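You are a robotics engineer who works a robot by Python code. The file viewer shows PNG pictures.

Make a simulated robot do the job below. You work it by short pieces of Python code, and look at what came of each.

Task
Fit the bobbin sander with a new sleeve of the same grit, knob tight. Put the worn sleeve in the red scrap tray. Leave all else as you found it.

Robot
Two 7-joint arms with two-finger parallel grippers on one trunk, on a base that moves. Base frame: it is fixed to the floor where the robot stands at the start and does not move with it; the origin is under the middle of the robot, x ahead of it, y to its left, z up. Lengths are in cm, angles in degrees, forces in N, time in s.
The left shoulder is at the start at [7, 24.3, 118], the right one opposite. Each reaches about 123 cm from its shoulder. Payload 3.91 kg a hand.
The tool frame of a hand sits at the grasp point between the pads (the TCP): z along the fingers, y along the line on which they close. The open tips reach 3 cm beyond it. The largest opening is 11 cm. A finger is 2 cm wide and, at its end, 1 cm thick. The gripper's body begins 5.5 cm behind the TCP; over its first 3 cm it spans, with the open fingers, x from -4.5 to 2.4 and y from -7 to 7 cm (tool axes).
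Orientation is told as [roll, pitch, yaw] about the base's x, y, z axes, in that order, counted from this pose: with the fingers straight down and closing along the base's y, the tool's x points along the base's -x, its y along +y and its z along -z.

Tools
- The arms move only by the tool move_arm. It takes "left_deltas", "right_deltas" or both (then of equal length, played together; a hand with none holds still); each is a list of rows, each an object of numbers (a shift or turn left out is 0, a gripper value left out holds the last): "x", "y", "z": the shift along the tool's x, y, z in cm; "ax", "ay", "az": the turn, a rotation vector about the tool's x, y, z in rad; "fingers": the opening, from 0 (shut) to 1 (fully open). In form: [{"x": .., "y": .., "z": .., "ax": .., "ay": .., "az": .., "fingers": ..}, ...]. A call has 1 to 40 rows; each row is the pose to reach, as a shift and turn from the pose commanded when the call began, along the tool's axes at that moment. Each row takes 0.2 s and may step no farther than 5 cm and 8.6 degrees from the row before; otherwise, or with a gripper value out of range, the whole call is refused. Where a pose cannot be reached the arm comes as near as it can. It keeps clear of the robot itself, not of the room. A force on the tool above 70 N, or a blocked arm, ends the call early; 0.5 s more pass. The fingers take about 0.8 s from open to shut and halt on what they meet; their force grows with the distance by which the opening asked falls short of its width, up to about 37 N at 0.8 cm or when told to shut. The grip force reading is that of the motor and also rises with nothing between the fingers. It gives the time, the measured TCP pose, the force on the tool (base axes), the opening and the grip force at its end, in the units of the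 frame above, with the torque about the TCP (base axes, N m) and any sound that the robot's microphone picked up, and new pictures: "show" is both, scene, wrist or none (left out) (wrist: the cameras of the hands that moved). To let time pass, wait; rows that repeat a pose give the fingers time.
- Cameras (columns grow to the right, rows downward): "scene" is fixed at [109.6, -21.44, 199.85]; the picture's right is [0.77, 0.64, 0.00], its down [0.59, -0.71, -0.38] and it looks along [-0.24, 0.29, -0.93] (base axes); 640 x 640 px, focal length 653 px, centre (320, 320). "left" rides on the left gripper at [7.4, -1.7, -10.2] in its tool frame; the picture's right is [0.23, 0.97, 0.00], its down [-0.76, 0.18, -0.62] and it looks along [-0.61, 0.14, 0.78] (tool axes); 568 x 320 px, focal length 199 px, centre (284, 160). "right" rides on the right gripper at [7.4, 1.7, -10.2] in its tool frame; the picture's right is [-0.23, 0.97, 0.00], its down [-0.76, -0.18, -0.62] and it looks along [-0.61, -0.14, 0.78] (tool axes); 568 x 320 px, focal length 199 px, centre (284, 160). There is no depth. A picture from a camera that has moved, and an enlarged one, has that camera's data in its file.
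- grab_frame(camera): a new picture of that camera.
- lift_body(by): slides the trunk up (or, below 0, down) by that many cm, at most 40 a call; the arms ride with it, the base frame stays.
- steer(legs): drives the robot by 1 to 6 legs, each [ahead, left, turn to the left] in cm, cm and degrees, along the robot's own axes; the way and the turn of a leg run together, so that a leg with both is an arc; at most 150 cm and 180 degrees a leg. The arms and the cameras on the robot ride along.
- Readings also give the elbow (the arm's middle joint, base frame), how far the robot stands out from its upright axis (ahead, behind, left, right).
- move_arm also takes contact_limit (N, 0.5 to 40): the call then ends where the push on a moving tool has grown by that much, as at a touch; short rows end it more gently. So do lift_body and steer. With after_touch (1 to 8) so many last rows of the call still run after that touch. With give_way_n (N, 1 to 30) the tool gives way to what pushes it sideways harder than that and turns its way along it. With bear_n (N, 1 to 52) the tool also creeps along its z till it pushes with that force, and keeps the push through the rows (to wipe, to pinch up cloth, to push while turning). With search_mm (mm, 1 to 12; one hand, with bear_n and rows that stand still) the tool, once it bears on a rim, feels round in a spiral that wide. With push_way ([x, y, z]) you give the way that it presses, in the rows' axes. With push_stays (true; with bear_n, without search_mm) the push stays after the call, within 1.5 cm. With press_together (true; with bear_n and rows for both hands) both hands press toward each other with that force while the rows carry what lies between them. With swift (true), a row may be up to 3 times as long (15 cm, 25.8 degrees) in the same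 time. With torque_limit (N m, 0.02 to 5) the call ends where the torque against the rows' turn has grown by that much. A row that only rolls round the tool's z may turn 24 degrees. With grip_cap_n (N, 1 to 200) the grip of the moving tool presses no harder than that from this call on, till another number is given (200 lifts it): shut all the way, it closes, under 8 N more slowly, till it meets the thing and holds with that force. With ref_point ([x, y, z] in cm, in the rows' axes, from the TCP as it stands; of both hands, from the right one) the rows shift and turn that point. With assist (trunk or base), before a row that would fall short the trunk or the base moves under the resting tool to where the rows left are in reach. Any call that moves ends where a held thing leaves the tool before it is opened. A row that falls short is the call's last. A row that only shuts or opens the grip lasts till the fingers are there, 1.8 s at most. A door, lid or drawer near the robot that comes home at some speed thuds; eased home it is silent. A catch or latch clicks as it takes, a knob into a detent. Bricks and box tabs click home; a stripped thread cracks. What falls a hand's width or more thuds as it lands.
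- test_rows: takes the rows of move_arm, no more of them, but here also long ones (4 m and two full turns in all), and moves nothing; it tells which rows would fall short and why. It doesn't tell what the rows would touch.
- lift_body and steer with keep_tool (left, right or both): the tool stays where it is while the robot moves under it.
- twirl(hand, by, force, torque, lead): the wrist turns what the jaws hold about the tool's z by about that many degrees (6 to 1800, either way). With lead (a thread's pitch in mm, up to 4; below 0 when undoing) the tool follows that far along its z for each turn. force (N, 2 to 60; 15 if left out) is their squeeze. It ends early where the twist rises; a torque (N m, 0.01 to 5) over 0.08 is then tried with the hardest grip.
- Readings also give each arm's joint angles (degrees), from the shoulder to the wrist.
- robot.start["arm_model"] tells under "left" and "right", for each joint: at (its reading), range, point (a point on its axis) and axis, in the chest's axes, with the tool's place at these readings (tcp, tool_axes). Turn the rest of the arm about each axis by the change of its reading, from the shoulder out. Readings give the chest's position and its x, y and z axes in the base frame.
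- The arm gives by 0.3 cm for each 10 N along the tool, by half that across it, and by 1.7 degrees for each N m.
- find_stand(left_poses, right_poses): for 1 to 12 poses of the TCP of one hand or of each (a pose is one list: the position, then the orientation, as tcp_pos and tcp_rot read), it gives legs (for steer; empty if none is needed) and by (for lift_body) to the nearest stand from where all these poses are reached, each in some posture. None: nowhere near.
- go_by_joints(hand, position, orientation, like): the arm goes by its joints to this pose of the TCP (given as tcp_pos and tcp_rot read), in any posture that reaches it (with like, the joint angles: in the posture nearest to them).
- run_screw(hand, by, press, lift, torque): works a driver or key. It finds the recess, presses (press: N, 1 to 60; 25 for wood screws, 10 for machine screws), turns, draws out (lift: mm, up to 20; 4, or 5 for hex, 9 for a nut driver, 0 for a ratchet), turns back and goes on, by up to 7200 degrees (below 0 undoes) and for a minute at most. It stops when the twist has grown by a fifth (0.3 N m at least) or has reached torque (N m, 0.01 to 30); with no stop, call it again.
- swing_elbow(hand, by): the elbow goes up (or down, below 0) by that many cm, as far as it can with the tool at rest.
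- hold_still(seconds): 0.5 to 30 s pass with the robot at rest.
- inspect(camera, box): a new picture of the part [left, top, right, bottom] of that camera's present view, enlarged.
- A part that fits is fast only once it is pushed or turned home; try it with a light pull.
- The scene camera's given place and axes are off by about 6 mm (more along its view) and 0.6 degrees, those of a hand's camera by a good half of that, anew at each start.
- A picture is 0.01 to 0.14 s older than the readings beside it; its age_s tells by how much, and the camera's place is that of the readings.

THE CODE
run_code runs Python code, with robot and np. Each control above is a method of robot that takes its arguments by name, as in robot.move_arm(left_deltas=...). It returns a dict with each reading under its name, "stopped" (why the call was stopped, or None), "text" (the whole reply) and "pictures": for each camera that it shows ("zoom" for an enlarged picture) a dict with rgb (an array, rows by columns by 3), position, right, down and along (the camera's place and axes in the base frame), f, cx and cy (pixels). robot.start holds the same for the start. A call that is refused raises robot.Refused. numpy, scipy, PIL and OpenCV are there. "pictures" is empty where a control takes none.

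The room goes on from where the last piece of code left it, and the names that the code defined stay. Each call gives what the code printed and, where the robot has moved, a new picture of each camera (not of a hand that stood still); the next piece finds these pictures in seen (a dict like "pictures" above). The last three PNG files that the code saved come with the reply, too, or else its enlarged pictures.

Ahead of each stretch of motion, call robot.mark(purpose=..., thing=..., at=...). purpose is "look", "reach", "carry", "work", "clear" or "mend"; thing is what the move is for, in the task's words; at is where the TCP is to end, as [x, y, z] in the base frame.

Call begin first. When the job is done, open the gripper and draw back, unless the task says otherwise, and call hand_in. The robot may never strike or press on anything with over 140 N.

Request:
begin()

```text
The code runs in /workdir/runs/start0.
time: 0.0
left_tcp_pos: [65.01, 28.82, 129.37]
left_tcp_rot: [-0.1, 0.2, 0.1]
left_force: [0.0, 0.0, 0.0]
left_wrist_torque: [0.04, -0.02, -0.02]
left_finger_gap: 11.01
left_grip_force: 0.1
left_joint angles: [102.1, 55.1, -69.2, 111.5, 108.9, -115.3, 62.0]
left_elbow: [39.8, 66.37, 126.2]
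right_tcp_pos: [65.43, -34.38, 129.73]
right_tcp_rot: [0.0, 0.1, 0.0]
right_force: [1.1, 0.8, -0.3]
right_wrist_torque: [0.03, -0.02, 0.05]
right_finger_gap: 11.01
right_grip_force: 0.1
right_joint angles: [104.5, 59.5, -72.1, 109.6, -71.8, 115.3, -124.5]
right_elbow: [36.1, -69.09, 126.73]
trunk travel left (down, up): [-62.5, 31.5]
robot x, y, heading: [0.3, 0.1, -0.3]
stands out: [72.1, 27.0, 75.8, 78.2]
chest position: [1.04, -0.12, 117.96]
chest axes: [[1.0, 0.0, -0.0086], [0.0, 1.0, 0.0003], [0.0086, -0.0003, 1.0]]
at 0 s; pictures: scene, right, left
```

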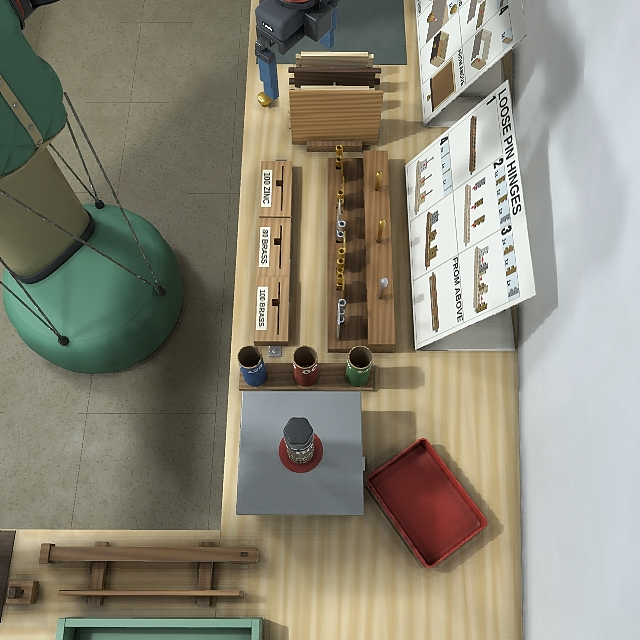

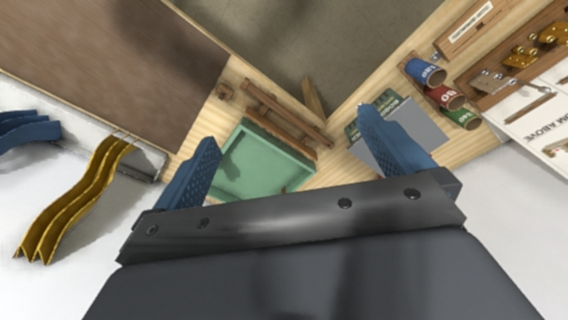

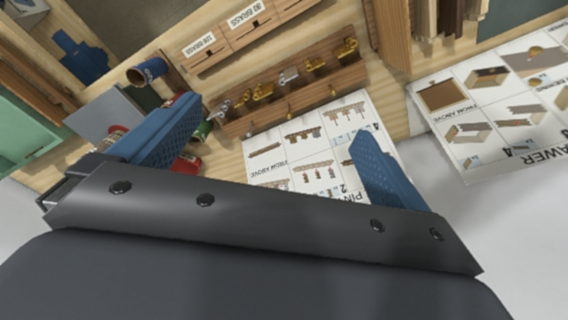

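```python
import numpy as np
from PIL import Image
print(robot.start.keys())
for k,v in robot.start.items():
    if k not in('pictures','text'): print(k,v)
for c,p in robot.start['pictures'].items():
    print(c,{k:v for k,v in p.items() if k!='rgb'})
r=robot.inspect(camera='scene',box=[220,330,400,510])
Image.fromarray(r['pictures']['zoom']['rgb']).save('a.png')
print({k:v for k,v in r['pictures']['zoom'].items() if k!='rgb'})
r=robot.inspect(camera='scene',box=[250,390,356,496])
Image.fromarray(r['pictures']['zoom']['rgb']).save('b.png')
r=robot.inspect(camera='right',box=[330,30,510,190])
Image.fromarray(r['pictures']['zoom']['rgb']).save('c.png')
```

```text
dict_keys(['stopped', 'text', 'time', 'left_tcp_pos', 'left_tcp_rot', 'left_force', 'left_wrist_torque', 'left_finger_gap', 'left_grip_force', 'left_joint angles', 'left_elbow', 'right_tcp_pos', 'right_tcp_rot', 'right_force', 'right_wrist_torque', 'right_finger_gap', 'right_grip_force', 'right_joint angles', 'right_elbow', 'trunk travel left (down, up)', 'robot x, y, heading', 'stands out', 'chest position', 'chest axes', 'pictures', 'arm_model'])
stopped None
time 0.0
left_tcp_pos [65.01, 28.82, 129.37]
left_tcp_rot [-0.1, 0.2, 0.1]
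left_force [0.0, 0.0, 0.0]
left_wrist_torque [0.04, -0.02, -0.02]
left_finger_gap 11.01
left_grip_force 0.1
left_joint angles [102.1, 55.1, -69.2, 111.5, 108.9, -115.3, 62.0]
left_elbow [39.8, 66.37, 126.2]
right_tcp_pos [65.43, -34.38, 129.73]
right_tcp_rot [0.0, 0.1, 0.0]
right_force [1.1, 0.8, -0.3]
right_wrist_torque [0.03, -0.02, 0.05]
right_finger_gap 11.01
right_grip_force 0.1
right_joint angles [104.5, 59.5, -72.1, 109.6, -71.8, 115.3, -124.5]
right_elbow [36.1, -69.09, 126.73]
trunk travel left (down, up) [-62.5, 31.5]
robot x, y, heading [0.3, 0.1, -0.3]
stands out [72.1, 27.0, 75.8, 78.2]
chest position [1.04, -0.12, 117.96]
chest axes [[1.0, 0.0, -0.0086], [0.0, 1.0, 0.0003], [0.0086, -0.0003, 1.0]]
arm_model {'left': {'at': [102.13, 55.08, -69.15, 111.45, 108.86, -115.26, 61.95], 'range': [[-66.0, 170.0], [-23.0, 147.0], [-147.0, 147.0], [2.0, 144.0], [-164.0, 164.0], [-115.0, 115.0], [-172.0, 172.0]], 'point': [[5.99, 15.62, 0.12], [5.99, 24.29, 0.12], [15.05, 37.59, 2.14], [38.68, 66.64, 8.78], [48.22, 56.01, 16.84], [62.45, 28.93, 31.56], [62.54, 28.93, 26.06]], 'axis': [[0.0, -1.0, 0.0003], [-0.2186, 0.0003, 0.9758], [-0.5586, -0.8199, -0.1249], [0.489, -0.204, -0.8481], [-0.4192, 0.7977, -0.4336], [-0.882, -0.4711, -0.014], [-0.016, 0.0002, 0.9999]], 'slides': [False, False, False, False, False, False, False], 'tcp': [62.75, 28.93, 12.56], 'tool_axes': [[-0.9999, -0.001, -0.016], [-0.001, 1.0, -0.0002], [0.016, -0.0002, -0.9999]]}, 'right': {'at': [104.46, 59.51, -72.06, 109.65, -71.76, 115.29, -124.53], 'range': [[-66.0, 170.0], [-23.0, 147.0], [-147.0, 147.0], [2.0, 144.0], [-164.0, 164.0], [-115.0, 115.0], [-172.0, 172.0]], 'point': [[5.99, -15.55, 0.13], [5.99, -24.21, 0.13], [13.94, -38.19, 2.26], [35.14, -69.02, 9.12], [45.84, -59.54, 17.16], [63.02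, -34.26, 31.94], [63.11, -34.27, 26.44]], 'axis': [[0.0, -1.0, 0.0003], [0.258, -0.0003, -0.9661], [0.4903, -0.8617, 0.1312], [-0.5019, -0.156, 0.8508], [0.5063, 0.7445, 0.4352], [-0.8231, 0.5677, -0.0135], [0.0162, -0.0004, -0.9999]], 'slides': [False, False, False, False, False, False, False], 'tcp': [63.33, -34.27, 12.94], 'tool_axes': [[-0.9999, 0.001, -0.0162], [0.001, 1.0, -0.0004], [0.0162, -0.0004, -0.9999]]}}
scene {'position': array([109.6 , -21.44, 199.85]), 'right': array([0.771 , 0.6369, 0.    ]), 'down': array([ 0.5901, -0.7143, -0.3762]), 'along': array([-0.2396,  0.29  , -0.9266]), 'f': 653.3, 'cx': 320.0, 'cy': 320.0, 'age_s': 0.032}
right {'position': array([ 58.22, -32.64, 139.86]), 'right': array([ 2.295e-01,  9.733e-01, -5.000e-04]), 'down': array([ 0.7617, -0.1793,  0.6226]), 'along': array([ 0.6059, -0.1433, -0.7825]), 'f': 199.4, 'cx': 284.0, 'cy': 160.0, 'age_s': 0.028}
left {'position': array([ 57.53,  27.08, 139.65]), 'right': array([-2.282e-01,  9.736e-01, -1.000e-04]), 'down': array([0.7618, 0.1786, 0.6228]), 'along': array([ 0.6063,  0.142 , -0.7824]), 'f': 199.4, 'cx': 284.0, 'cy': 160.0, 'age_s': 0.038}
{'position': array([109.6 , -21.44, 199.85]), 'right': array([0.771 , 0.6369, 0.    ]), 'down': array([ 0.5901, -0.7143, -0.3762]), 'along': array([-0.2396,  0.29  , -0.9266]), 'f': 2322.8, 'cx': 355.6, 'cy': -35.6, 'age_s': 0.032}
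at 0 s; pictures: a.png, b.png, c.png
```

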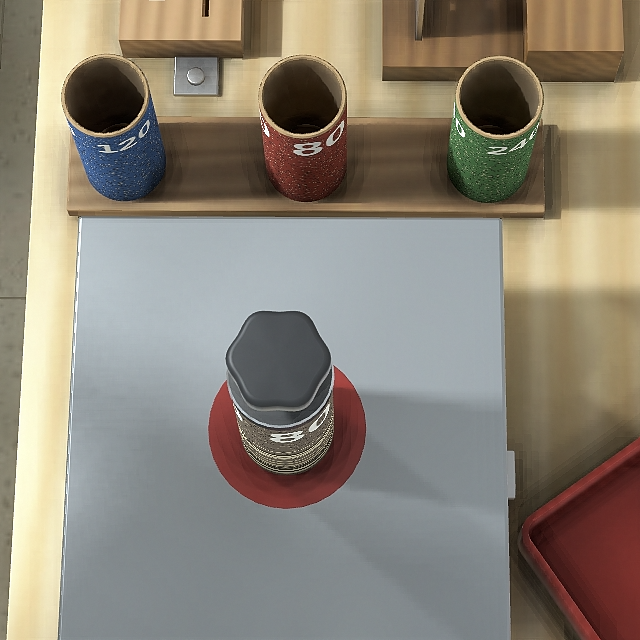

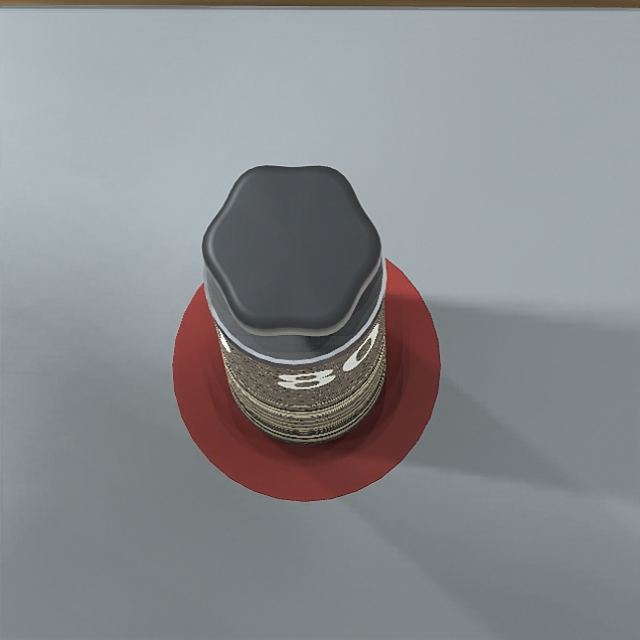

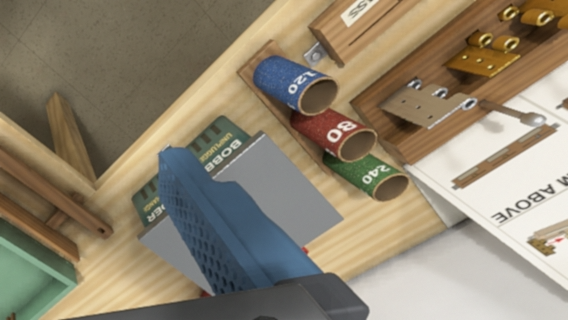

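```python
def zoom(cam,box,name,scale=None):
    r=robot.inspect(camera=cam,box=box); p=r['pictures']['zoom']
    im=Image.fromarray(p['rgb'])
    if scale: im=im.resize((im.width*scale,im.height*scale),Image.LANCZOS)
    im.save(name); return p
zr=zoom('right',[335,80,455,170],'a.png',2)
zl=zoom('left',[50,40,230,180],'b.png',2)
zr2=zoom('right',[395,45,495,140],'c.png',2)
for z in (zr,zl,zr2): print(z['rgb'].shape,{k:v for k,v in z.items() if k!='rgb'})
```

```text
(320, 568, 3) {'position': array([ 58.22, -32.64, 139.86]), 'right': array([ 2.295e-01,  9.733e-01, -5.000e-04]), 'down': array([ 0.7617, -0.1793,  0.6226]), 'along': array([ 0.6059, -0.1433, -0.7825]), 'f': 708.8, 'cx': -110.7, 'cy': 284.4, 'age_s': 0.028}
(320, 568, 3) {'position': array([ 57.53,  27.08, 139.65]), 'right': array([-2.282e-01,  9.736e-01, -1.000e-04]), 'down': array([0.7618, 0.1786, 0.6228]), 'along': array([ 0.6063,  0.142 , -0.7824]), 'f': 455.7, 'cx': 613.1, 'cy': 274.3, 'age_s': 0.038}
(320, 568, 3) {'position': array([ 58.22, -32.64, 139.86]), 'right': array([ 2.295e-01,  9.733e-01, -5.000e-04]), 'down': array([ 0.7617, -0.1793,  0.6226]), 'along': array([ 0.6059, -0.1433, -0.7825]), 'f': 671.5, 'cx': -258.3, 'cy': 387.4, 'age_s': 0.028}
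at 0 s; pictures: a.png, b.png, c.png
```

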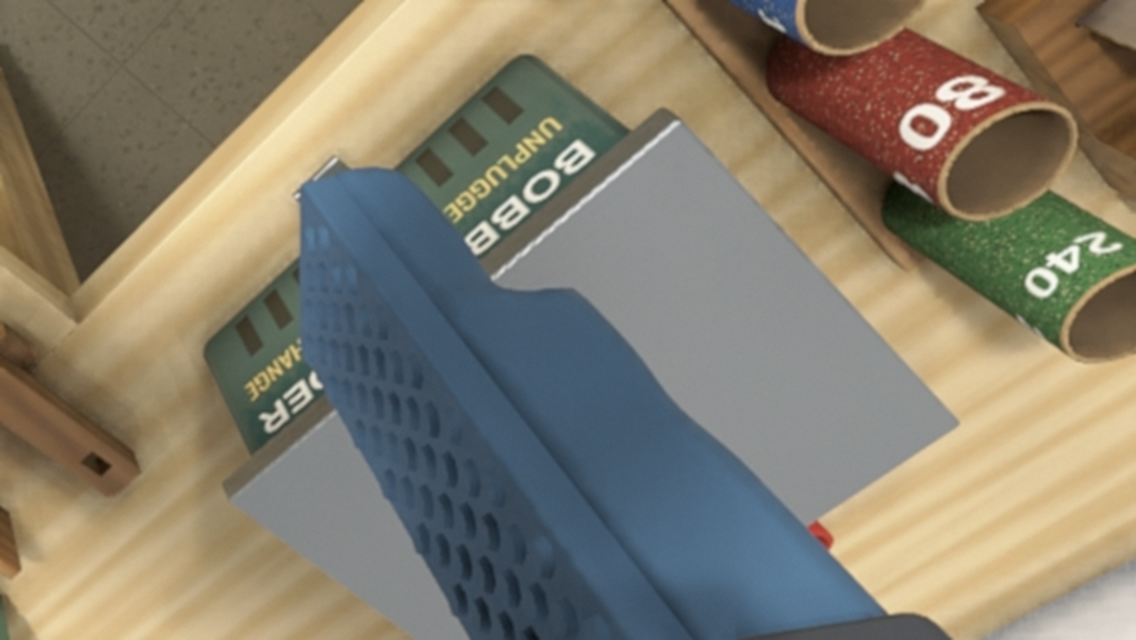

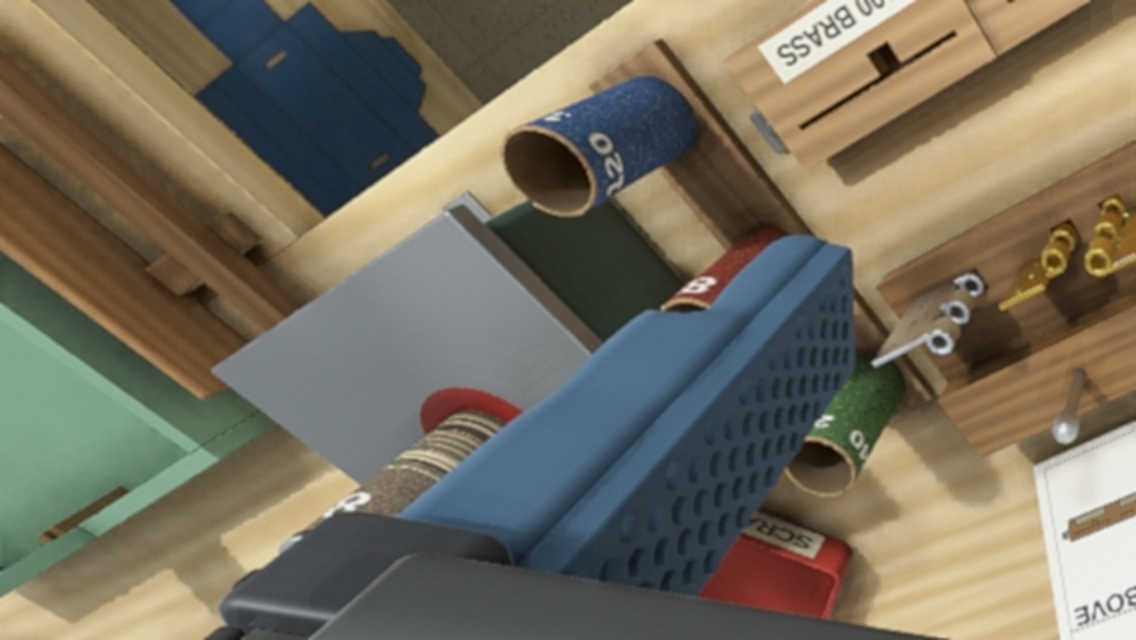

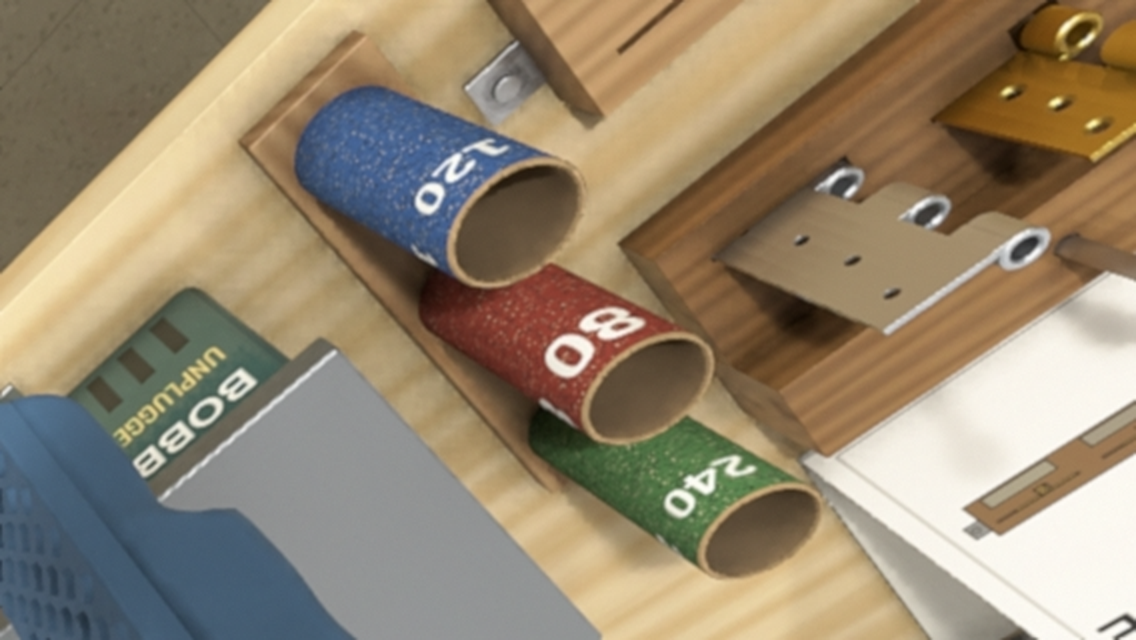

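```python
def ray(p,u,v):
    d=p['along']+p['right']*(u-p['cx'])/p['f']+p['down']*(v-p['cy'])/p['f']
    return np.array(p['position'],float),d/np.linalg.norm(d)
def tri(*obs):
    A=np.zeros((3,3));b=np.zeros(3);rs=[]
    for p,u,v in obs:
        o,d=ray(p,u,v);M=np.eye(3)-np.outer(d,d);A+=M;b+=M@o;rs.append((o,M))
    x=np.linalg.solve(A,b)
    return x.round(2),[round(float(np.linalg.norm(M@(x-o))),2) for o,M in rs]
def onz(p,u,v,z):
    o,d=ray(p,u,v);return (o+d*(z-o[2])/d[2]).round(2)
def proj(p,x):
    d=np.array(x,float)-p['position'];w=d@p['along']
    return np.array([p['cx']+p['f']*(d@p['right'])/w,p['cy']+p['f']*(d@p['down'])/w])
zs=zoom('scene',[220,330,400,510],'a.png')
S0=robot.start['pictures']['scene']
print('blue',tri((zs,106,95),(zr2,517/2,222/2),(zl,549/2,170/2)))
print('red',tri((zs,303,96),(zr2,648/2,387/2)))
print('green',tri((zs,499,96),(zr2,760/2,528/2),(zl,820/2,467/2)))
print('corner1',tri((zs,79,217),(zr,680/2,120/2),(zl,447/2,210/2)))
print('corner2',tri((zs,500,219),(zr,958/2,423/2)))
print('corner3',tri((S0,236,514),(zr,230/2,497/2),(zl,214/2,371/2)))
print('bolt',tri((zs,196,76),(zr2,505/2,88/2)))
zt=zoom('scene',[350,420,510,580],'b.png')
zs2=zoom('scene',[220,380,380,540],'c.png')
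```

```text
blue (array([78.02, -1.88, 94.09]), [0.93, 1.18, 0.38])
red (array([85.37,  3.76, 94.65]), [1.01, 1.01])
green (array([92.61, 10.07, 93.94]), [1.0, 1.15, 0.23])
corner1 (array([81.1 , -7.15, 94.31]), [0.85, 1.13, 0.41])
corner2 (array([96.31,  4.95, 94.69]), [1.0, 1.0])
corner3 (array([ 93.41, -22.24,  94.37]), [0.57, 0.79, 0.35])
bolt (array([77.75,  3.66, 83.61]), [1.12, 1.12])
at 0 s; pictures: a.png, b.png, c.png
```

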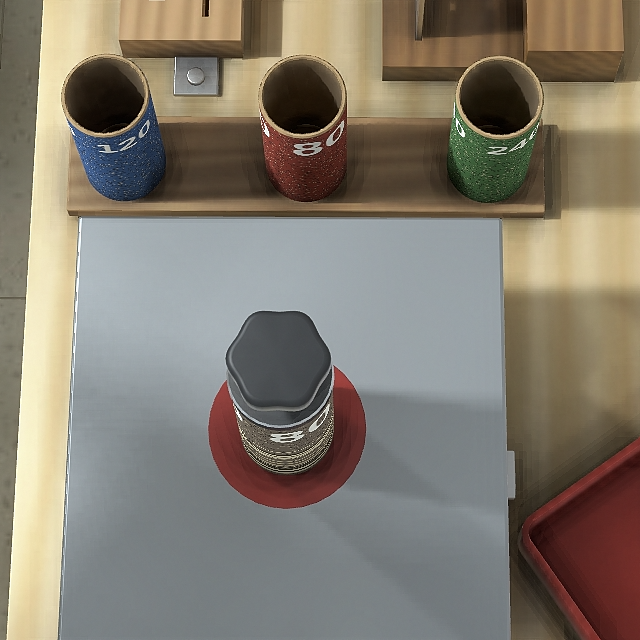

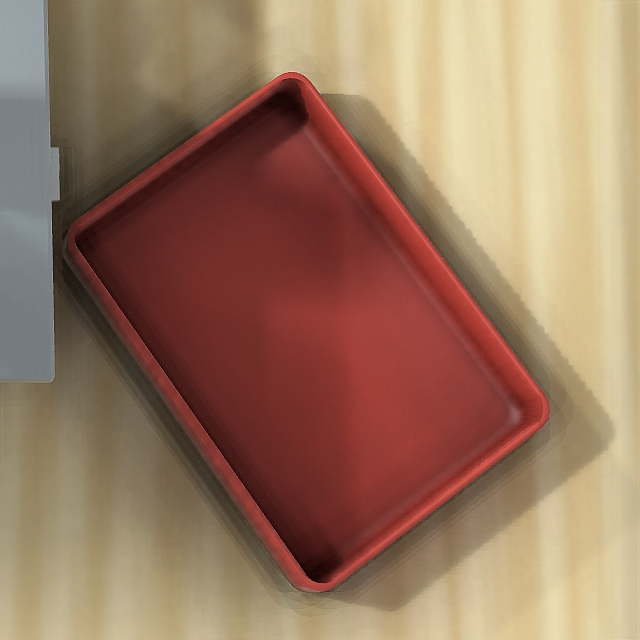

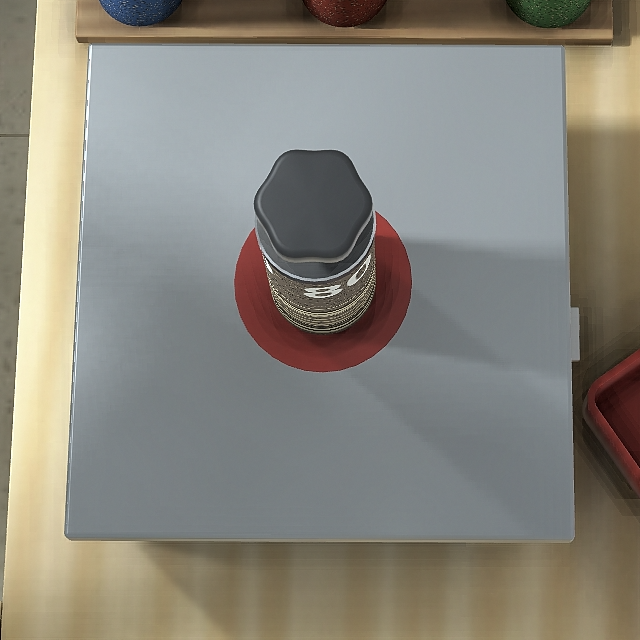

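```python
for z in (94.3,):
    c=[onz(zs2,*uv,z) for uv in [(90,44),(565,46),(574,540),(66,538)]]
    print(c,[np.linalg.norm(c[i]-c[(i+1)%4]).round(2) for i in range(4)],np.mean(c,0))
    cs=onz(zs2,323,283,z);print('disc',cs, np.linalg.norm(onz(zs2,234,283,z)-onz(zs2,412,283,z)))
for z in np.arange(103,110,0.5): print(z,onz(zs2,313,205,z), np.linalg.norm(onz(zs2,254,205,z)-onz(zs2,372,205,z)).round(2))
print('tray',[onz(zt,*uv,87) for uv in [(292,68),(555,412),(318,597),(60,243)]],onz(zt,305,332,87))
print('sleeves',[onz(zs,*uv,94.3) for uv in [(106,95),(303,96),(499,96)]], np.linalg.norm(onz(zs,259,96,94.3)-onz(zs,347,96,94.3)))
for z in (84,84.5,85,85.5): print(z,onz(zs,306,161,z))
print('bench edge',onz(S0,222,528,83.3),onz(S0,249,0,83.3),onz(S0,0,529,83.3), 'wall',onz(S0,523,630,83.3),onz(S0,517,350,83.3))
print('poster',onz(S0,414,349,83.3),onz(S0,514,349,83.3))
for L,R in [([[95,-8.6,100,0,0,0],[85.4,4,91,0,0,0],[112,0,90,0,0,0]],[[95,-8.6,106,0,0,0],[95,-8.6,115,0,0,0]])]:
    print(robot.find_stand(left_poses=L,right_poses=R)['text'])
```

```text
[array([80.48, -6.51, 94.3 ]), array([95.82,  6.05, 94.3 ]), array([108.37,  -9.33,  94.3 ]), array([ 93.09, -21.85,  94.3 ])] [np.float64(19.83), np.float64(19.85), np.float64(19.75), np.float64(19.86)] [94.44 -7.91 94.3 ]
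disc [94.41 -7.93 94.3 ] 7.173966824567843
103.0 [ 93.49  -7.05 103.  ] 4.41
103.5 [ 93.57  -7.13 103.5 ] 4.4
104.0 [ 93.66  -7.2  104.  ] 4.37
104.5 [ 93.74  -7.28 104.5 ] 4.35
105.0 [ 93.82  -7.35 105.  ] 4.33
105.5 [ 93.91  -7.42 105.5 ] 4.29
106.0 [ 93.99  -7.5  106.  ] 4.28
106.5 [ 94.07  -7.57 106.5 ] 4.25
107.0 [ 94.16  -7.65 107.  ] 4.24
107.5 [ 94.24  -7.72 107.5 ] 4.2
108.0 [ 94.32  -7.8  108.  ] 4.19
108.5 [ 94.41  -7.87 108.5 ] 4.17
109.0 [ 94.49  -7.94 109.  ] 4.13
109.5 [ 94.57  -8.02 109.5 ] 4.12
tray [array([108.2 ,   8.36,  87.  ]), array([125.06,   3.71,  87.  ]), array([121.7 ,  -8.34,  87.  ]), array([105.03,  -3.93,  87.  ])] [115.19  -0.28  87.  ]
sleeves [array([77.38, -1.24, 94.3 ]), array([84.7 ,  4.74, 94.3 ]), array([91.94, 10.72, 94.3 ])] 4.2201895692018425
84 [84.69  4.66 84.  ]
84.5 [84.79  4.55 84.5 ]
85 [84.9   4.44 85.  ]
85.5 [85.01  4.32 85.5 ]
bench edge [ 90.96 -25.11  83.3 ] [13.44 68.16 83.3 ] [ 61.9  -49.32  83.3 ] wall [139.13  -5.73  83.3 ] [112.07  34.03  83.3 ]
poster [96.94 21.8  83.3 ] [111.52  33.84  83.3 ]
legs: [[22.5, -15.0, 0.0]]
by: 0.0
at 0 s; pictures: scene
```

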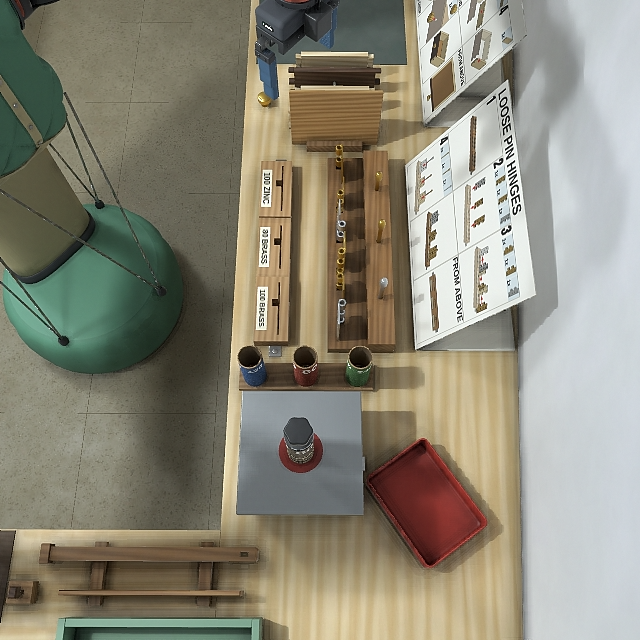

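```python
from scipy.spatial.transform import Rotation as Rot, Slerp
R0=np.diag([-1.,1,-1])
def RM(rpy): return Rot.from_euler('xyz',rpy,degrees=True).as_matrix()@R0
def RPY(R): return Rot.from_matrix(R@R0.T).as_euler('xyz',degrees=True)
state=dict(robot.start)
def upd(r):
    for k,v in r.items():
        if k not in('pictures',): state[k]=v
    return r
def pose(h): return np.array(state[h+'_tcp_pos'],float),RM(state[h+'_tcp_rot'])
def row(p0,Ra,p,R,f=None):
    d=Ra.T@(np.array(p,float)-p0);a=Rot.from_matrix(Ra.T@R).as_rotvec()
    o=dict(x=float(d[0]),y=float(d[1]),z=float(d[2]),ax=float(a[0]),ay=float(a[1]),az=float(a[2]))
    if f is not None:o['fingers']=float(np.clip(f,0,1))
    return o
m=np.array([0.64,-0.768,0]);o,d=ray(S0,535,295);t=(45.3-m@o)/(m@d);print('poster top',o+t*d)
sh=np.array([22,-10,0])
for h,tg in [('right',[[94.7,-8.3,116],[94.7,-8.3,108],[94.7,-8.3,116],[90,-35,116]]),('left',[[94.7,-8.3,115],[94.7,-8.3,102],[94.7,-8.3,116],[114,0,110],[114,0,92],[114,0,104],[85,4.3,104],[85,4.3,92.5],[85,4.3,116]])]:
    p0,Ra=pose(h)
    rows=[row(p0,Ra,np.array(t)-sh,RM([0,0,0])) for t in tg]
    print(h,robot.test_rows(**{h+'_deltas':rows})['text'])
```

```text
poster top [108.74914678  31.63991398 107.96103768]
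right every row is in reach
left every row is in reach
at 0 s; pictures: scene
```

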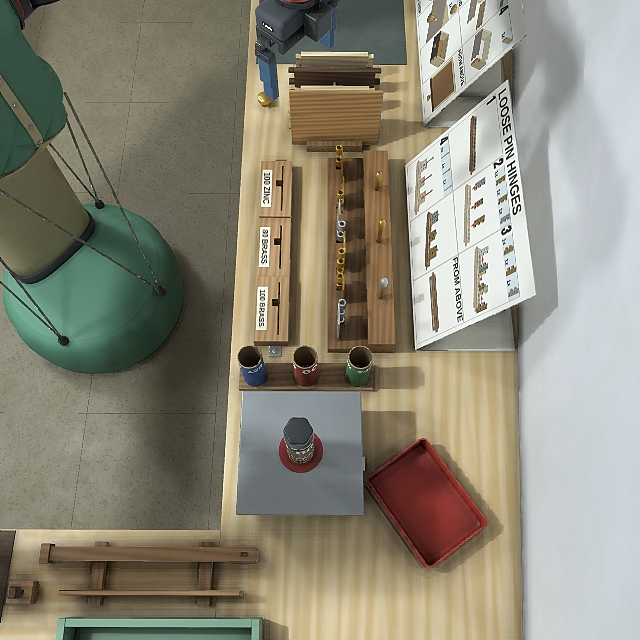

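```python
robot.mark(purpose='reach',thing='bobbin sander knob',at=[88,-46,129.7])
r=upd(robot.steer(legs=[[23,-12,0]]));print(r['text'])
```

```text
time: 2.6
left_tcp_pos: [87.82, 17.09, 129.32]
left_tcp_rot: [0.0, 0.3, 0.1]
left_force: [1.3, 0.0, -0.3]
left_wrist_torque: [0.02, 0.02, -0.03]
left_finger_gap: 11.01
left_grip_force: 0.0
left_joint angles: [102.2, 55.2, -69.1, 111.7, 109.0, -115.3, 62.1]
left_elbow: [62.5, 55.23, 126.39]
right_tcp_pos: [88.48, -46.22, 129.53]
right_tcp_rot: [0.1, 0.1, 0.1]
right_force: [-0.2, 0.0, -0.1]
right_wrist_torque: [-0.01, 0.02, -0.02]
right_finger_gap: 11.01
right_grip_force: 0.0
right_joint angles: [104.5, 59.6, -72.0, 109.8, -71.6, 115.3, -124.4]
right_elbow: [58.96, -81.05, 126.79]
trunk travel left (down, up): [-62.5, 31.5]
robot x, y, heading: [22.99, -11.84, 0.1]
stands out: [72.2, 27.0, 75.8, 78.4]
chest position: [24.07, -11.94, 117.92]
chest axes: [[0.9999, 0.001, -0.0103], [-0.001, 1.0, 0.0011], [0.0103, -0.0011, 0.9999]]
at 3 s; pictures: scene, right, left
```

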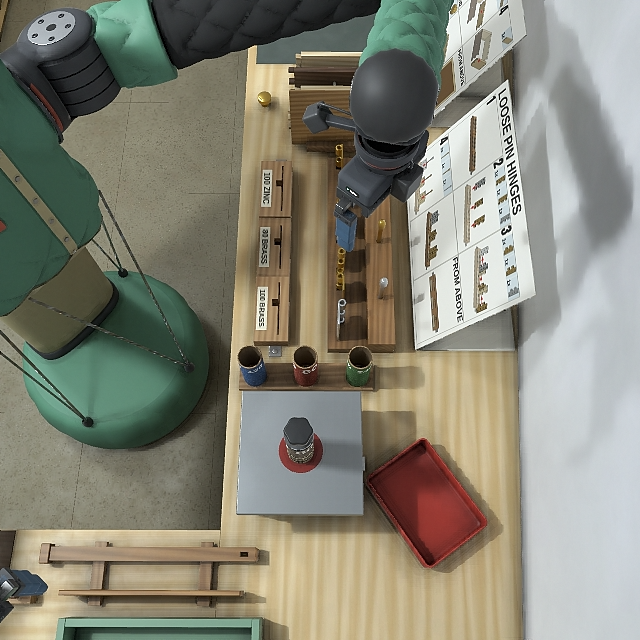

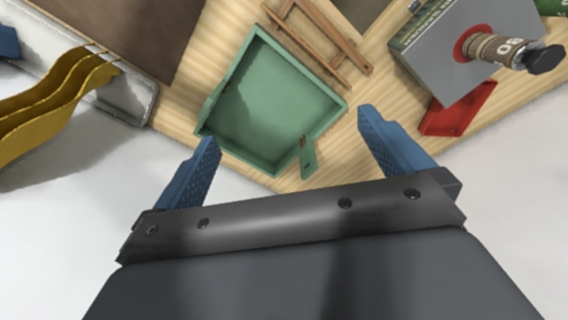

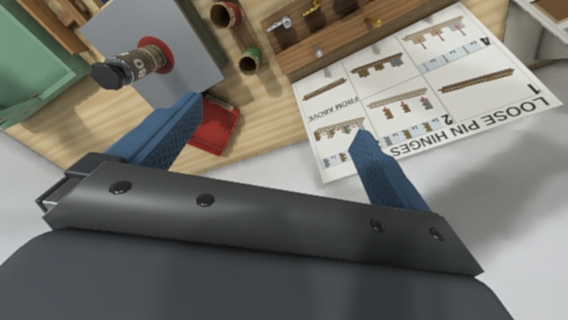

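```python
R1=zoom('right',[445,5,568,85],'a.png',2)
L1=zoom('left',[75,25,190,100],'b.png',2)
L2=zoom('left',[180,0,290,80],'c.png',2)
for z in (R1,L1,L2): print({k:v for k,v in z.items() if k!='rgb'})
```

```text
{'position': array([ 81.15, -44.63, 139.99]), 'right': array([2.272e-01, 9.738e-01, 6.000e-04]), 'down': array([ 0.7621, -0.1782,  0.6224]), 'along': array([ 0.6062, -0.1409, -0.7827]), 'f': 797.4, 'cx': -568.0, 'cy': 620.0, 'age_s': 0.019}
{'position': array([ 80.46,  15.25, 139.53]), 'right': array([-0.2306,  0.9731,  0.0013]), 'down': array([0.7618, 0.1798, 0.6223]), 'along': array([ 0.6053,  0.1444, -0.7827]), 'f': 850.6, 'cx': 930.4, 'cy': 576.0, 'age_s': 0.029}
{'position': array([ 80.46,  15.25, 139.53]), 'right': array([-0.2306,  0.9731,  0.0013]), 'down': array([0.7618, 0.1798, 0.6223]), 'along': array([ 0.6053,  0.1444, -0.7827]), 'f': 797.4, 'cx': 480.0, 'cy': 640.0, 'age_s': 0.029}
at 3 s; pictures: a.png, b.png, c.png
```

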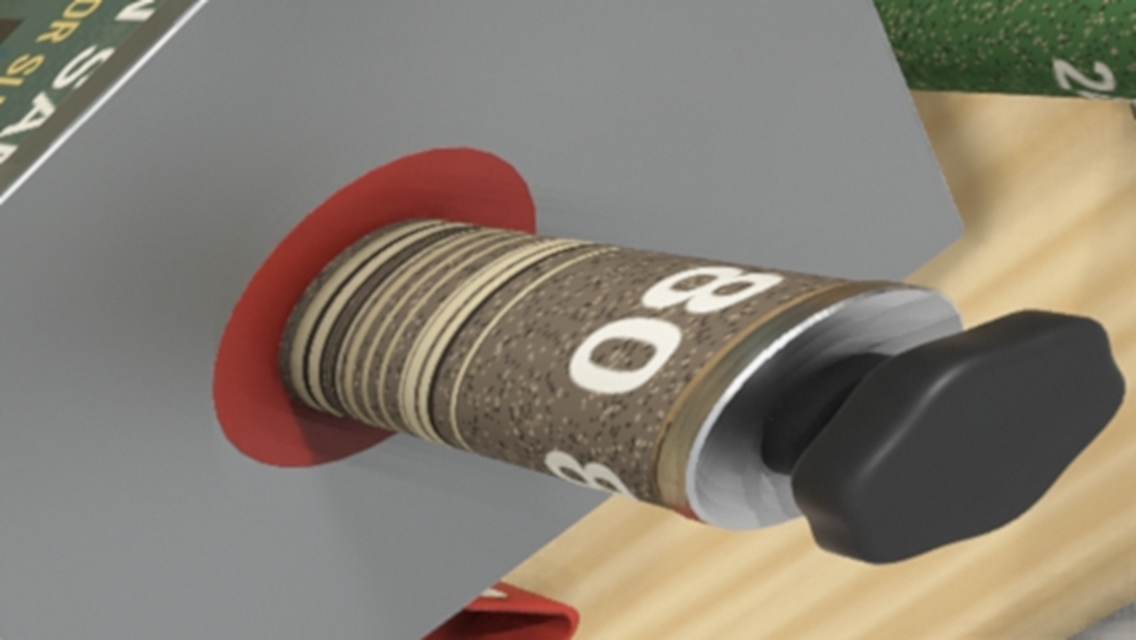

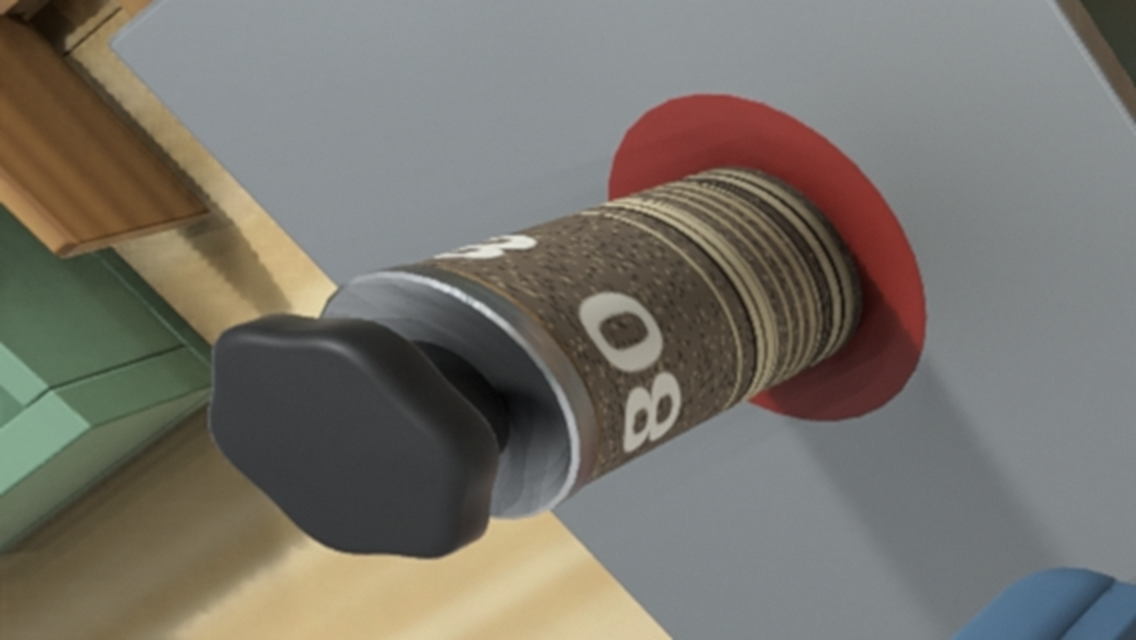

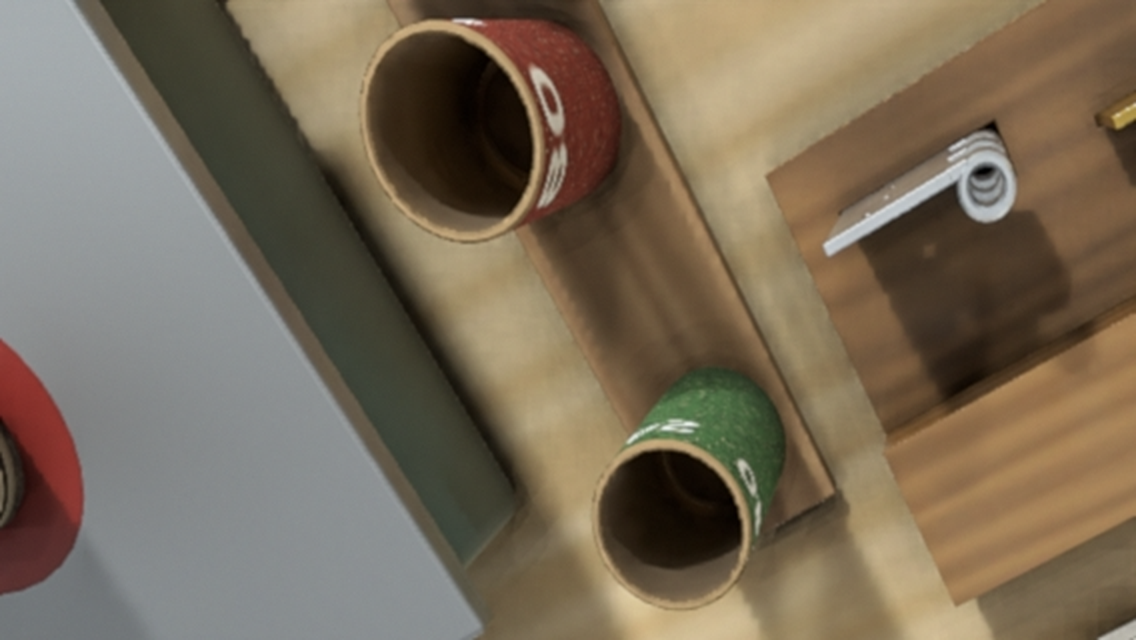

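```python
from scipy.optimize import least_squares
print('knobtop',tri((R1,987/2,452/2),(L1,335/2,447/2)), tri((R1,987/2,452/2),(L1,335/2,447/2),(zs2,313,205)))
def circ_res(p,pts,c,r):
    out=[]
    for u,v in pts:
        o,d=ray(p,u,v);x=o+d*(c[2]-o[2])/d[2];out.append(np.hypot(*(x-c)[:2])-r)
    return out
def fitc(obs,x0,r=None):
    f=lambda x:np.concatenate([circ_res(p,pts,x[:3],x[3] if r is None else r) for p,pts in obs])
    s=least_squares(f,x0);return s.x.round(2),np.abs(s.fun).max().round(2)
h=lambda L:[(u/2,v/2) for u,v in L]
discR=h([(460,147),(535,215),(520,175),(380,168),(300,222),(235,312),(213,390),(235,447),(295,467),(360,450)])
discL=h([(710,94),(640,120),(610,180),(800,122),(880,198),(926,310),(905,385),(835,421),(770,409)])
print('disc',fitc([(R1,discR),(L1,discL)],[94,-8,94,3.6]))
wR=h([(900,287),(950,300),(830,305),(760,355),(705,425),(688,480),(705,517),(750,529)])
wL=h([(400,272),(345,285),(325,312),(470,295),(540,360),(577,440),(565,495),(520,518)])
print('washer top',fitc([(R1,wR),(L1,wL)],[94,-8,105,2.1]))
sR=h([(850,280),(790,300),(730,345),(675,410),(655,465),(662,500)])
sL=h([(440,262),(500,288),(560,348),(592,410),(594,462)])
print('sleeve top',fitc([(R1,sR),(L1,sL)],[94,-8,104,2.1],2.1))
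bR=h([(420,220),(370,237),(320,277),(285,330),(279,365),(295,395)])
bL=h([(730,167),(790,190),(840,240),(862,300),(850,340)])
print('sleeve bottom',fitc([(R1,bR),(L1,bL)],[94,-8,94,2.1],2.1))
print('corner far',tri((L1,111/2,43/2),(zr,230/2,497/2)),tri((R1,965/2,230/2),(L2,484/2,632/2)),tri((zr,958/2,423/2),(L2,484/2,632/2)))
redL=h([(435,20),(380,50),(361,110),(385,190),(465,241),(525,215),(545,150),(520,72)])
print('red',tri((L2,452/2,130/2),(zr2,648/2,387/2)),fitc([(L2,redL)],[85,4,94,2.1],2.1))
print('green',tri((L2,673/2,524/2),(zr2,760/2,528/2),(zl,820/2,467/2)))
```

```text
knobtop (array([ 95.91,  -8.91, 108.44]), [0.58, 0.58]) (array([ 95.34,  -8.48, 108.88]), [1.18, 0.25, 1.0])
disc (array([95.98, -8.77, 93.39,  3.59]), np.float64(0.71))
washer top (array([ 95.89,  -8.84, 105.48,   2.27]), np.float64(0.67))
sleeve top (array([ 95.92,  -8.62, 104.5 ,   2.1 ]), np.float64(0.76))
sleeve bottom (array([96.05, -8.62, 93.43,  2.1 ]), np.float64(0.76))
corner far (array([ 94.13, -22.58,  93.66]), [0.36, 0.36]) (array([97.46,  5.36, 92.95]), [0.57, 0.57]) (array([97.27,  5.19, 93.14]), [0.5, 0.5])
red (array([85.87,  3.89, 93.35]), [0.62, 0.62]) (array([85.36,  4.32, 93.77,  2.1 ]), np.float64(0.02))
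green (array([93.27,  9.96, 92.99]), [0.53, 0.6, 0.11])
at 3 s; pictures: none, as the robot has not moved
```

```python
def corr(p,e):
    # e: rot (deg, cam axes), trans (cm, cam axes)
    B=np.stack([p['right'],p['down'],p['along']],1)
    B2=B@Rot.from_rotvec(np.radians(e[:3])).as_matrix()
    q={k:p[k] for k in('f','cx','cy')}
    q.update(right=B2[:,0],down=B2[:,1],along=B2[:,2],position=np.array(p['position'],float)+B@e[3:6]);return q
P0=dict(sx=95.5,sy=-8.5,zt=93.6,yaw=39.5,half=10.,rd=3.6,zs=104.5,rs=2.1,zw=105.3,rw=2.2,zk=108.5,
        rx=85.4,ry=4.2,zn=93.8,bx=78.,by=-1.8,gx=92.7,gy=10.2,boltx=77.7,bolty=3.6,boltz=83.3)
def corner(g,i):
    a=np.radians(g['yaw']);e1=np.array([np.cos(a),np.sin(a)]);e2=np.array([-np.sin(a),np.cos(a)])
    s=[(-1,1),(1,1),(1,-1),(-1,-1)][i]
    return np.r_[np.array([g['sx'],g['sy']])+g['half']*(s[0]*e1+s[1]*e2),g['zt']]
PT=dict(c0=lambda g:corner(g,0),c1=lambda g:corner(g,1),c2=lambda g:corner(g,2),c3=lambda g:corner(g,3),
  knob=lambda g:[g['sx'],g['sy'],g['zk']],red=lambda g:[g['rx'],g['ry'],g['zn']],blue=lambda g:[g['bx'],g['by'],g['zn']],
  green=lambda g:[g['gx'],g['gy'],g['zn']],bolt=lambda g:[g['boltx'],g['bolty'],g['boltz']],disc=lambda g:[g['sx'],g['sy'],g['zt']])
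CI=dict(disc=lambda g:([g['sx'],g['sy'],g['zt']],g['rd']),wash=lambda g:([g['sx'],g['sy'],g['zw']],g['rw']),
  stop=lambda g:([g['sx'],g['sy'],g['zs']],g['rs']),red=lambda g:([g['rx'],g['ry'],g['zn']],g['rs']))
OP=[('scene',zs,'blue',106,95),('scene',zs,'red',303,96),('scene',zs,'green',499,96),('scene',zs,'bolt',196,76),
 ('scene',zs2,'c0',89,44),('scene',zs2,'c1',566,46),('scene',zs2,'c2',575,540),('scene',zs2,'c3',65,538),('scene',zs2,'knob',313,205),('scene',zs2,'disc',323,283),
 ('right',zr2,'blue',517/2,222/2),('right',zr2,'red',648/2,387/2),('right',zr2,'green',760/2,528/2),('right',zr2,'bolt',505/2,88/2),
 ('right',zr,'c0',680/2,120/2),('right',zr,'c1',958/2,423/2),('right',zr,'c3',230/2,497/2),
 ('left',zl,'blue',549/2,170/2),('left',zl,'green',820/2,467/2),('left',zl,'c0',447/2,210/2),('left',zl,'c3',214/2,371/2),
 ('right',R1,'knob',987/2,452/2),('right',R1,'c1',965/2,230/2),('left',L1,'knob',335/2,447/2),('left',L1,'c3',111/2,43/2),
 ('left',L2,'c1',484/2,632/2),('left',L2,'green',673/2,524/2)]
OC=[('right',R1,'disc',discR),('left',L1,'disc',discL),('right',R1,'wash',wR),('left',L1,'wash',wL),('right',R1,'stop',sR),('left',L1,'stop',sL),('left',L2,'red',redL)]
def BA(verbose=True):
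    keys=list(P0)
    def un(x): return dict(zip(keys,x[18:])),dict(scene=x[:6],left=x[6:12],right=x[12:18])
    def f(x):
        g,E=un(x);o=list(E['scene']/[.4,.4,.4,.4,.4,.8])+list(E['left']/.25)+list(E['right']/.25)
        for c,p,n,u,v in OP:
            q=corr(p,E[c]);X=np.array(PT[n](g),float);dist=np.linalg.norm(X-q['position'])
            o+=list((proj(q,X)-[u,v])/q['f']*dist/0.1)
        for c,p,n,pts in OC:
            cc,rr=CI[n](g);o+=list(np.array(circ_res(corr(p,E[c]),pts,np.array(cc),rr))/0.15)
        return np.array(o)
    s=least_squares(f,np.r_[np.zeros(18),[P0[k] for k in keys]],loss='soft_l1',f_scale=2)
    g,E=un(s.x);sd=np.sqrt(np.diag(np.linalg.inv(s.jac.T@s.jac)))
    if verbose:
        print({k:(round(float(g[k]),2),round(float(d),2)) for k,d in zip(keys,sd[18:])});print({k:v.round(2) for k,v in E.items()})
        print('rms',np.sqrt(np.mean(s.fun[18:]**2)),'max',np.abs(s.fun[18:]).max())
    return g,E
G,E=BA()
sc=corr(zs2,E['scene'])
for uv in [(254,205),(372,204),(287,154),(340,154),(343,254),(286,254)]:
    x=onz(sc,*uv,G['zk']-.2)-[G['sx'],G['sy'],0];print(np.degrees(np.arctan2(x[1],x[0])).round(1),np.hypot(x[0],x[1]).round(2))
```

```text
{'sx': (95.64, 0.23), 'sy': (-8.27, 0.2), 'zt': (93.5, 0.28), 'yaw': (39.83, 0.13), 'half': (9.91, 0.03), 'rd': (3.56, 0.04), 'zs': (104.71, 0.28), 'rs': (2.13, 0.05), 'zw': (105.51, 0.27), 'rw': (2.17, 0.04), 'zk': (108.66, 0.26), 'rx': (85.75, 0.24), 'ry': (4.36, 0.21), 'zn': (93.35, 0.29), 'bx': (78.44, 0.24), 'by': (-1.76, 0.21), 'gx': (93.0, 0.24), 'gy': (10.43, 0.21), 'boltx': (78.03, 0.26), 'bolty': (4.31, 0.24), 'boltz': (81.64, 0.37)}
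{'scene': array([-0.53,  0.12, -0.53,  0.28,  0.23,  0.41]), 'left': array([ 0.12,  0.17, -0.37,  0.07,  0.2 ,  0.38]), 'right': array([ 0.06,  0.52, -0.4 , -0.29, -0.2 , -0.62])}
rms 0.4189049760130372 max 1.3197398677302659
-140.9 2.12
42.2 2.01
158.3 2.11
104.7 2.05
-19.1 1.96
-80.2 1.94
at 3 s; pictures: none, as the robot has not moved
```

```python
from scipy.interpolate import splprep,splev
def path(h,pts,rpy=None,f=None,step=3.6,n=None,blend=4.,start=None,rot_end=1.,f_span=(0,1),rot_start=0.):
    """rows through corner points pts (rounded), eased; rotation and fingers change on the way"""
    p0,Ra=pose(h) if start is None else start
    P=[p0]+[np.array(p,float) for p in pts];Q=[P[0]]
    for i in range(1,len(P)-1):
        a,b,c=P[i-1:i+2];la,lc=np.linalg.norm(b-a),np.linalg.norm(c-b)
        bl=blend[i-1] if hasattr(blend,'__len__') else blend
        A=b+(a-b)/la*min(bl,la*.5 if i>1 else la);C=b+(c-b)/lc*min(bl,lc*.5 if i<len(P)-2 else lc)
        for t in np.linspace(0,1,12):Q.append((1-t)**2*A+2*t*(1-t)*b+t*t*C)
    Q.append(P[-1]);Q=np.array(Q);s=np.r_[0,np.cumsum(np.linalg.norm(np.diff(Q,axis=0),axis=1)+1e-9)]
    Rb=Ra if rpy is None else RM(rpy);rv=Rot.from_matrix(Ra.T@Rb).as_rotvec();ang=np.degrees(np.linalg.norm(rv))
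    if n is None:n=int(max(np.ceil(s[-1]/step)+2,np.ceil(ang/(rot_end-rot_start)/6.5)+2,2))
    w=np.minimum(1,np.minimum(np.arange(1,n+1),np.arange(n,0,-1))/3.);u=np.cumsum(w)/w.sum()
    f0=state[h+'_finger_gap']/11.;rows=[]
    for t in u:
        p=np.array([np.interp(t*s[-1],s,Q[:,k]) for k in range(3)])
        tr=np.clip((t-rot_start)/(rot_end-rot_start),0,1);tf=np.clip((t-f_span[0])/(f_span[1]-f_span[0]),0,1)
        rows.append(row(p0,Ra,p,Ra@Rot.from_rotvec(rv*tr).as_matrix(),None if f is None else f0+(f-f0)*tf))
    return rows
def show(r,h):
    print('t',r['time'],'stopped',r['stopped'])
    for hh in ([h] if isinstance(h,str) else h):
        print(hh,{k[len(hh)+1:]:v for k,v in r.items() if k.startswith(hh+'_')})
def go(h,rows,**kw):
    r=upd(robot.move_arm(**{h+'_deltas':rows},**kw));show(r,h);return r
T=[G['sx'],G['sy'],113.5]
rows=path('right',[[G['sx'],G['sy'],120],T],[0,0,-20],f=6/11,blend=6,rot_end=.9,f_span=(0,.8))
print(len(rows),robot.test_rows(right_deltas=rows)['text'])
robot.mark(purpose='reach',thing='knob',at=T)
r=go('right',rows)
R2=zoom('right',[200,20,400,160],'a.png',2)
L3=zoom('left',[60,10,200,110],'b.png',2)
```

```text
15 every row is in reach
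t 6.9 stopped None
right {'tcp_pos': [95.7, -8.27, 113.73], 'tcp_rot': [0.0, -0.2, -19.9], 'force': [0.5, 0.2, 0.2], 'wrist_torque': [0.01, -0.02, -0.02], 'finger_gap': 6.02, 'grip_force': 0.1, 'joint angles': [105.7, 25.5, -92.7, 101.3, -76.2, 91.1, -84.5], 'elbow': [78.24, -55.9, 131.55]}
at 7 s; pictures: scene, right, a.png, b.png
```

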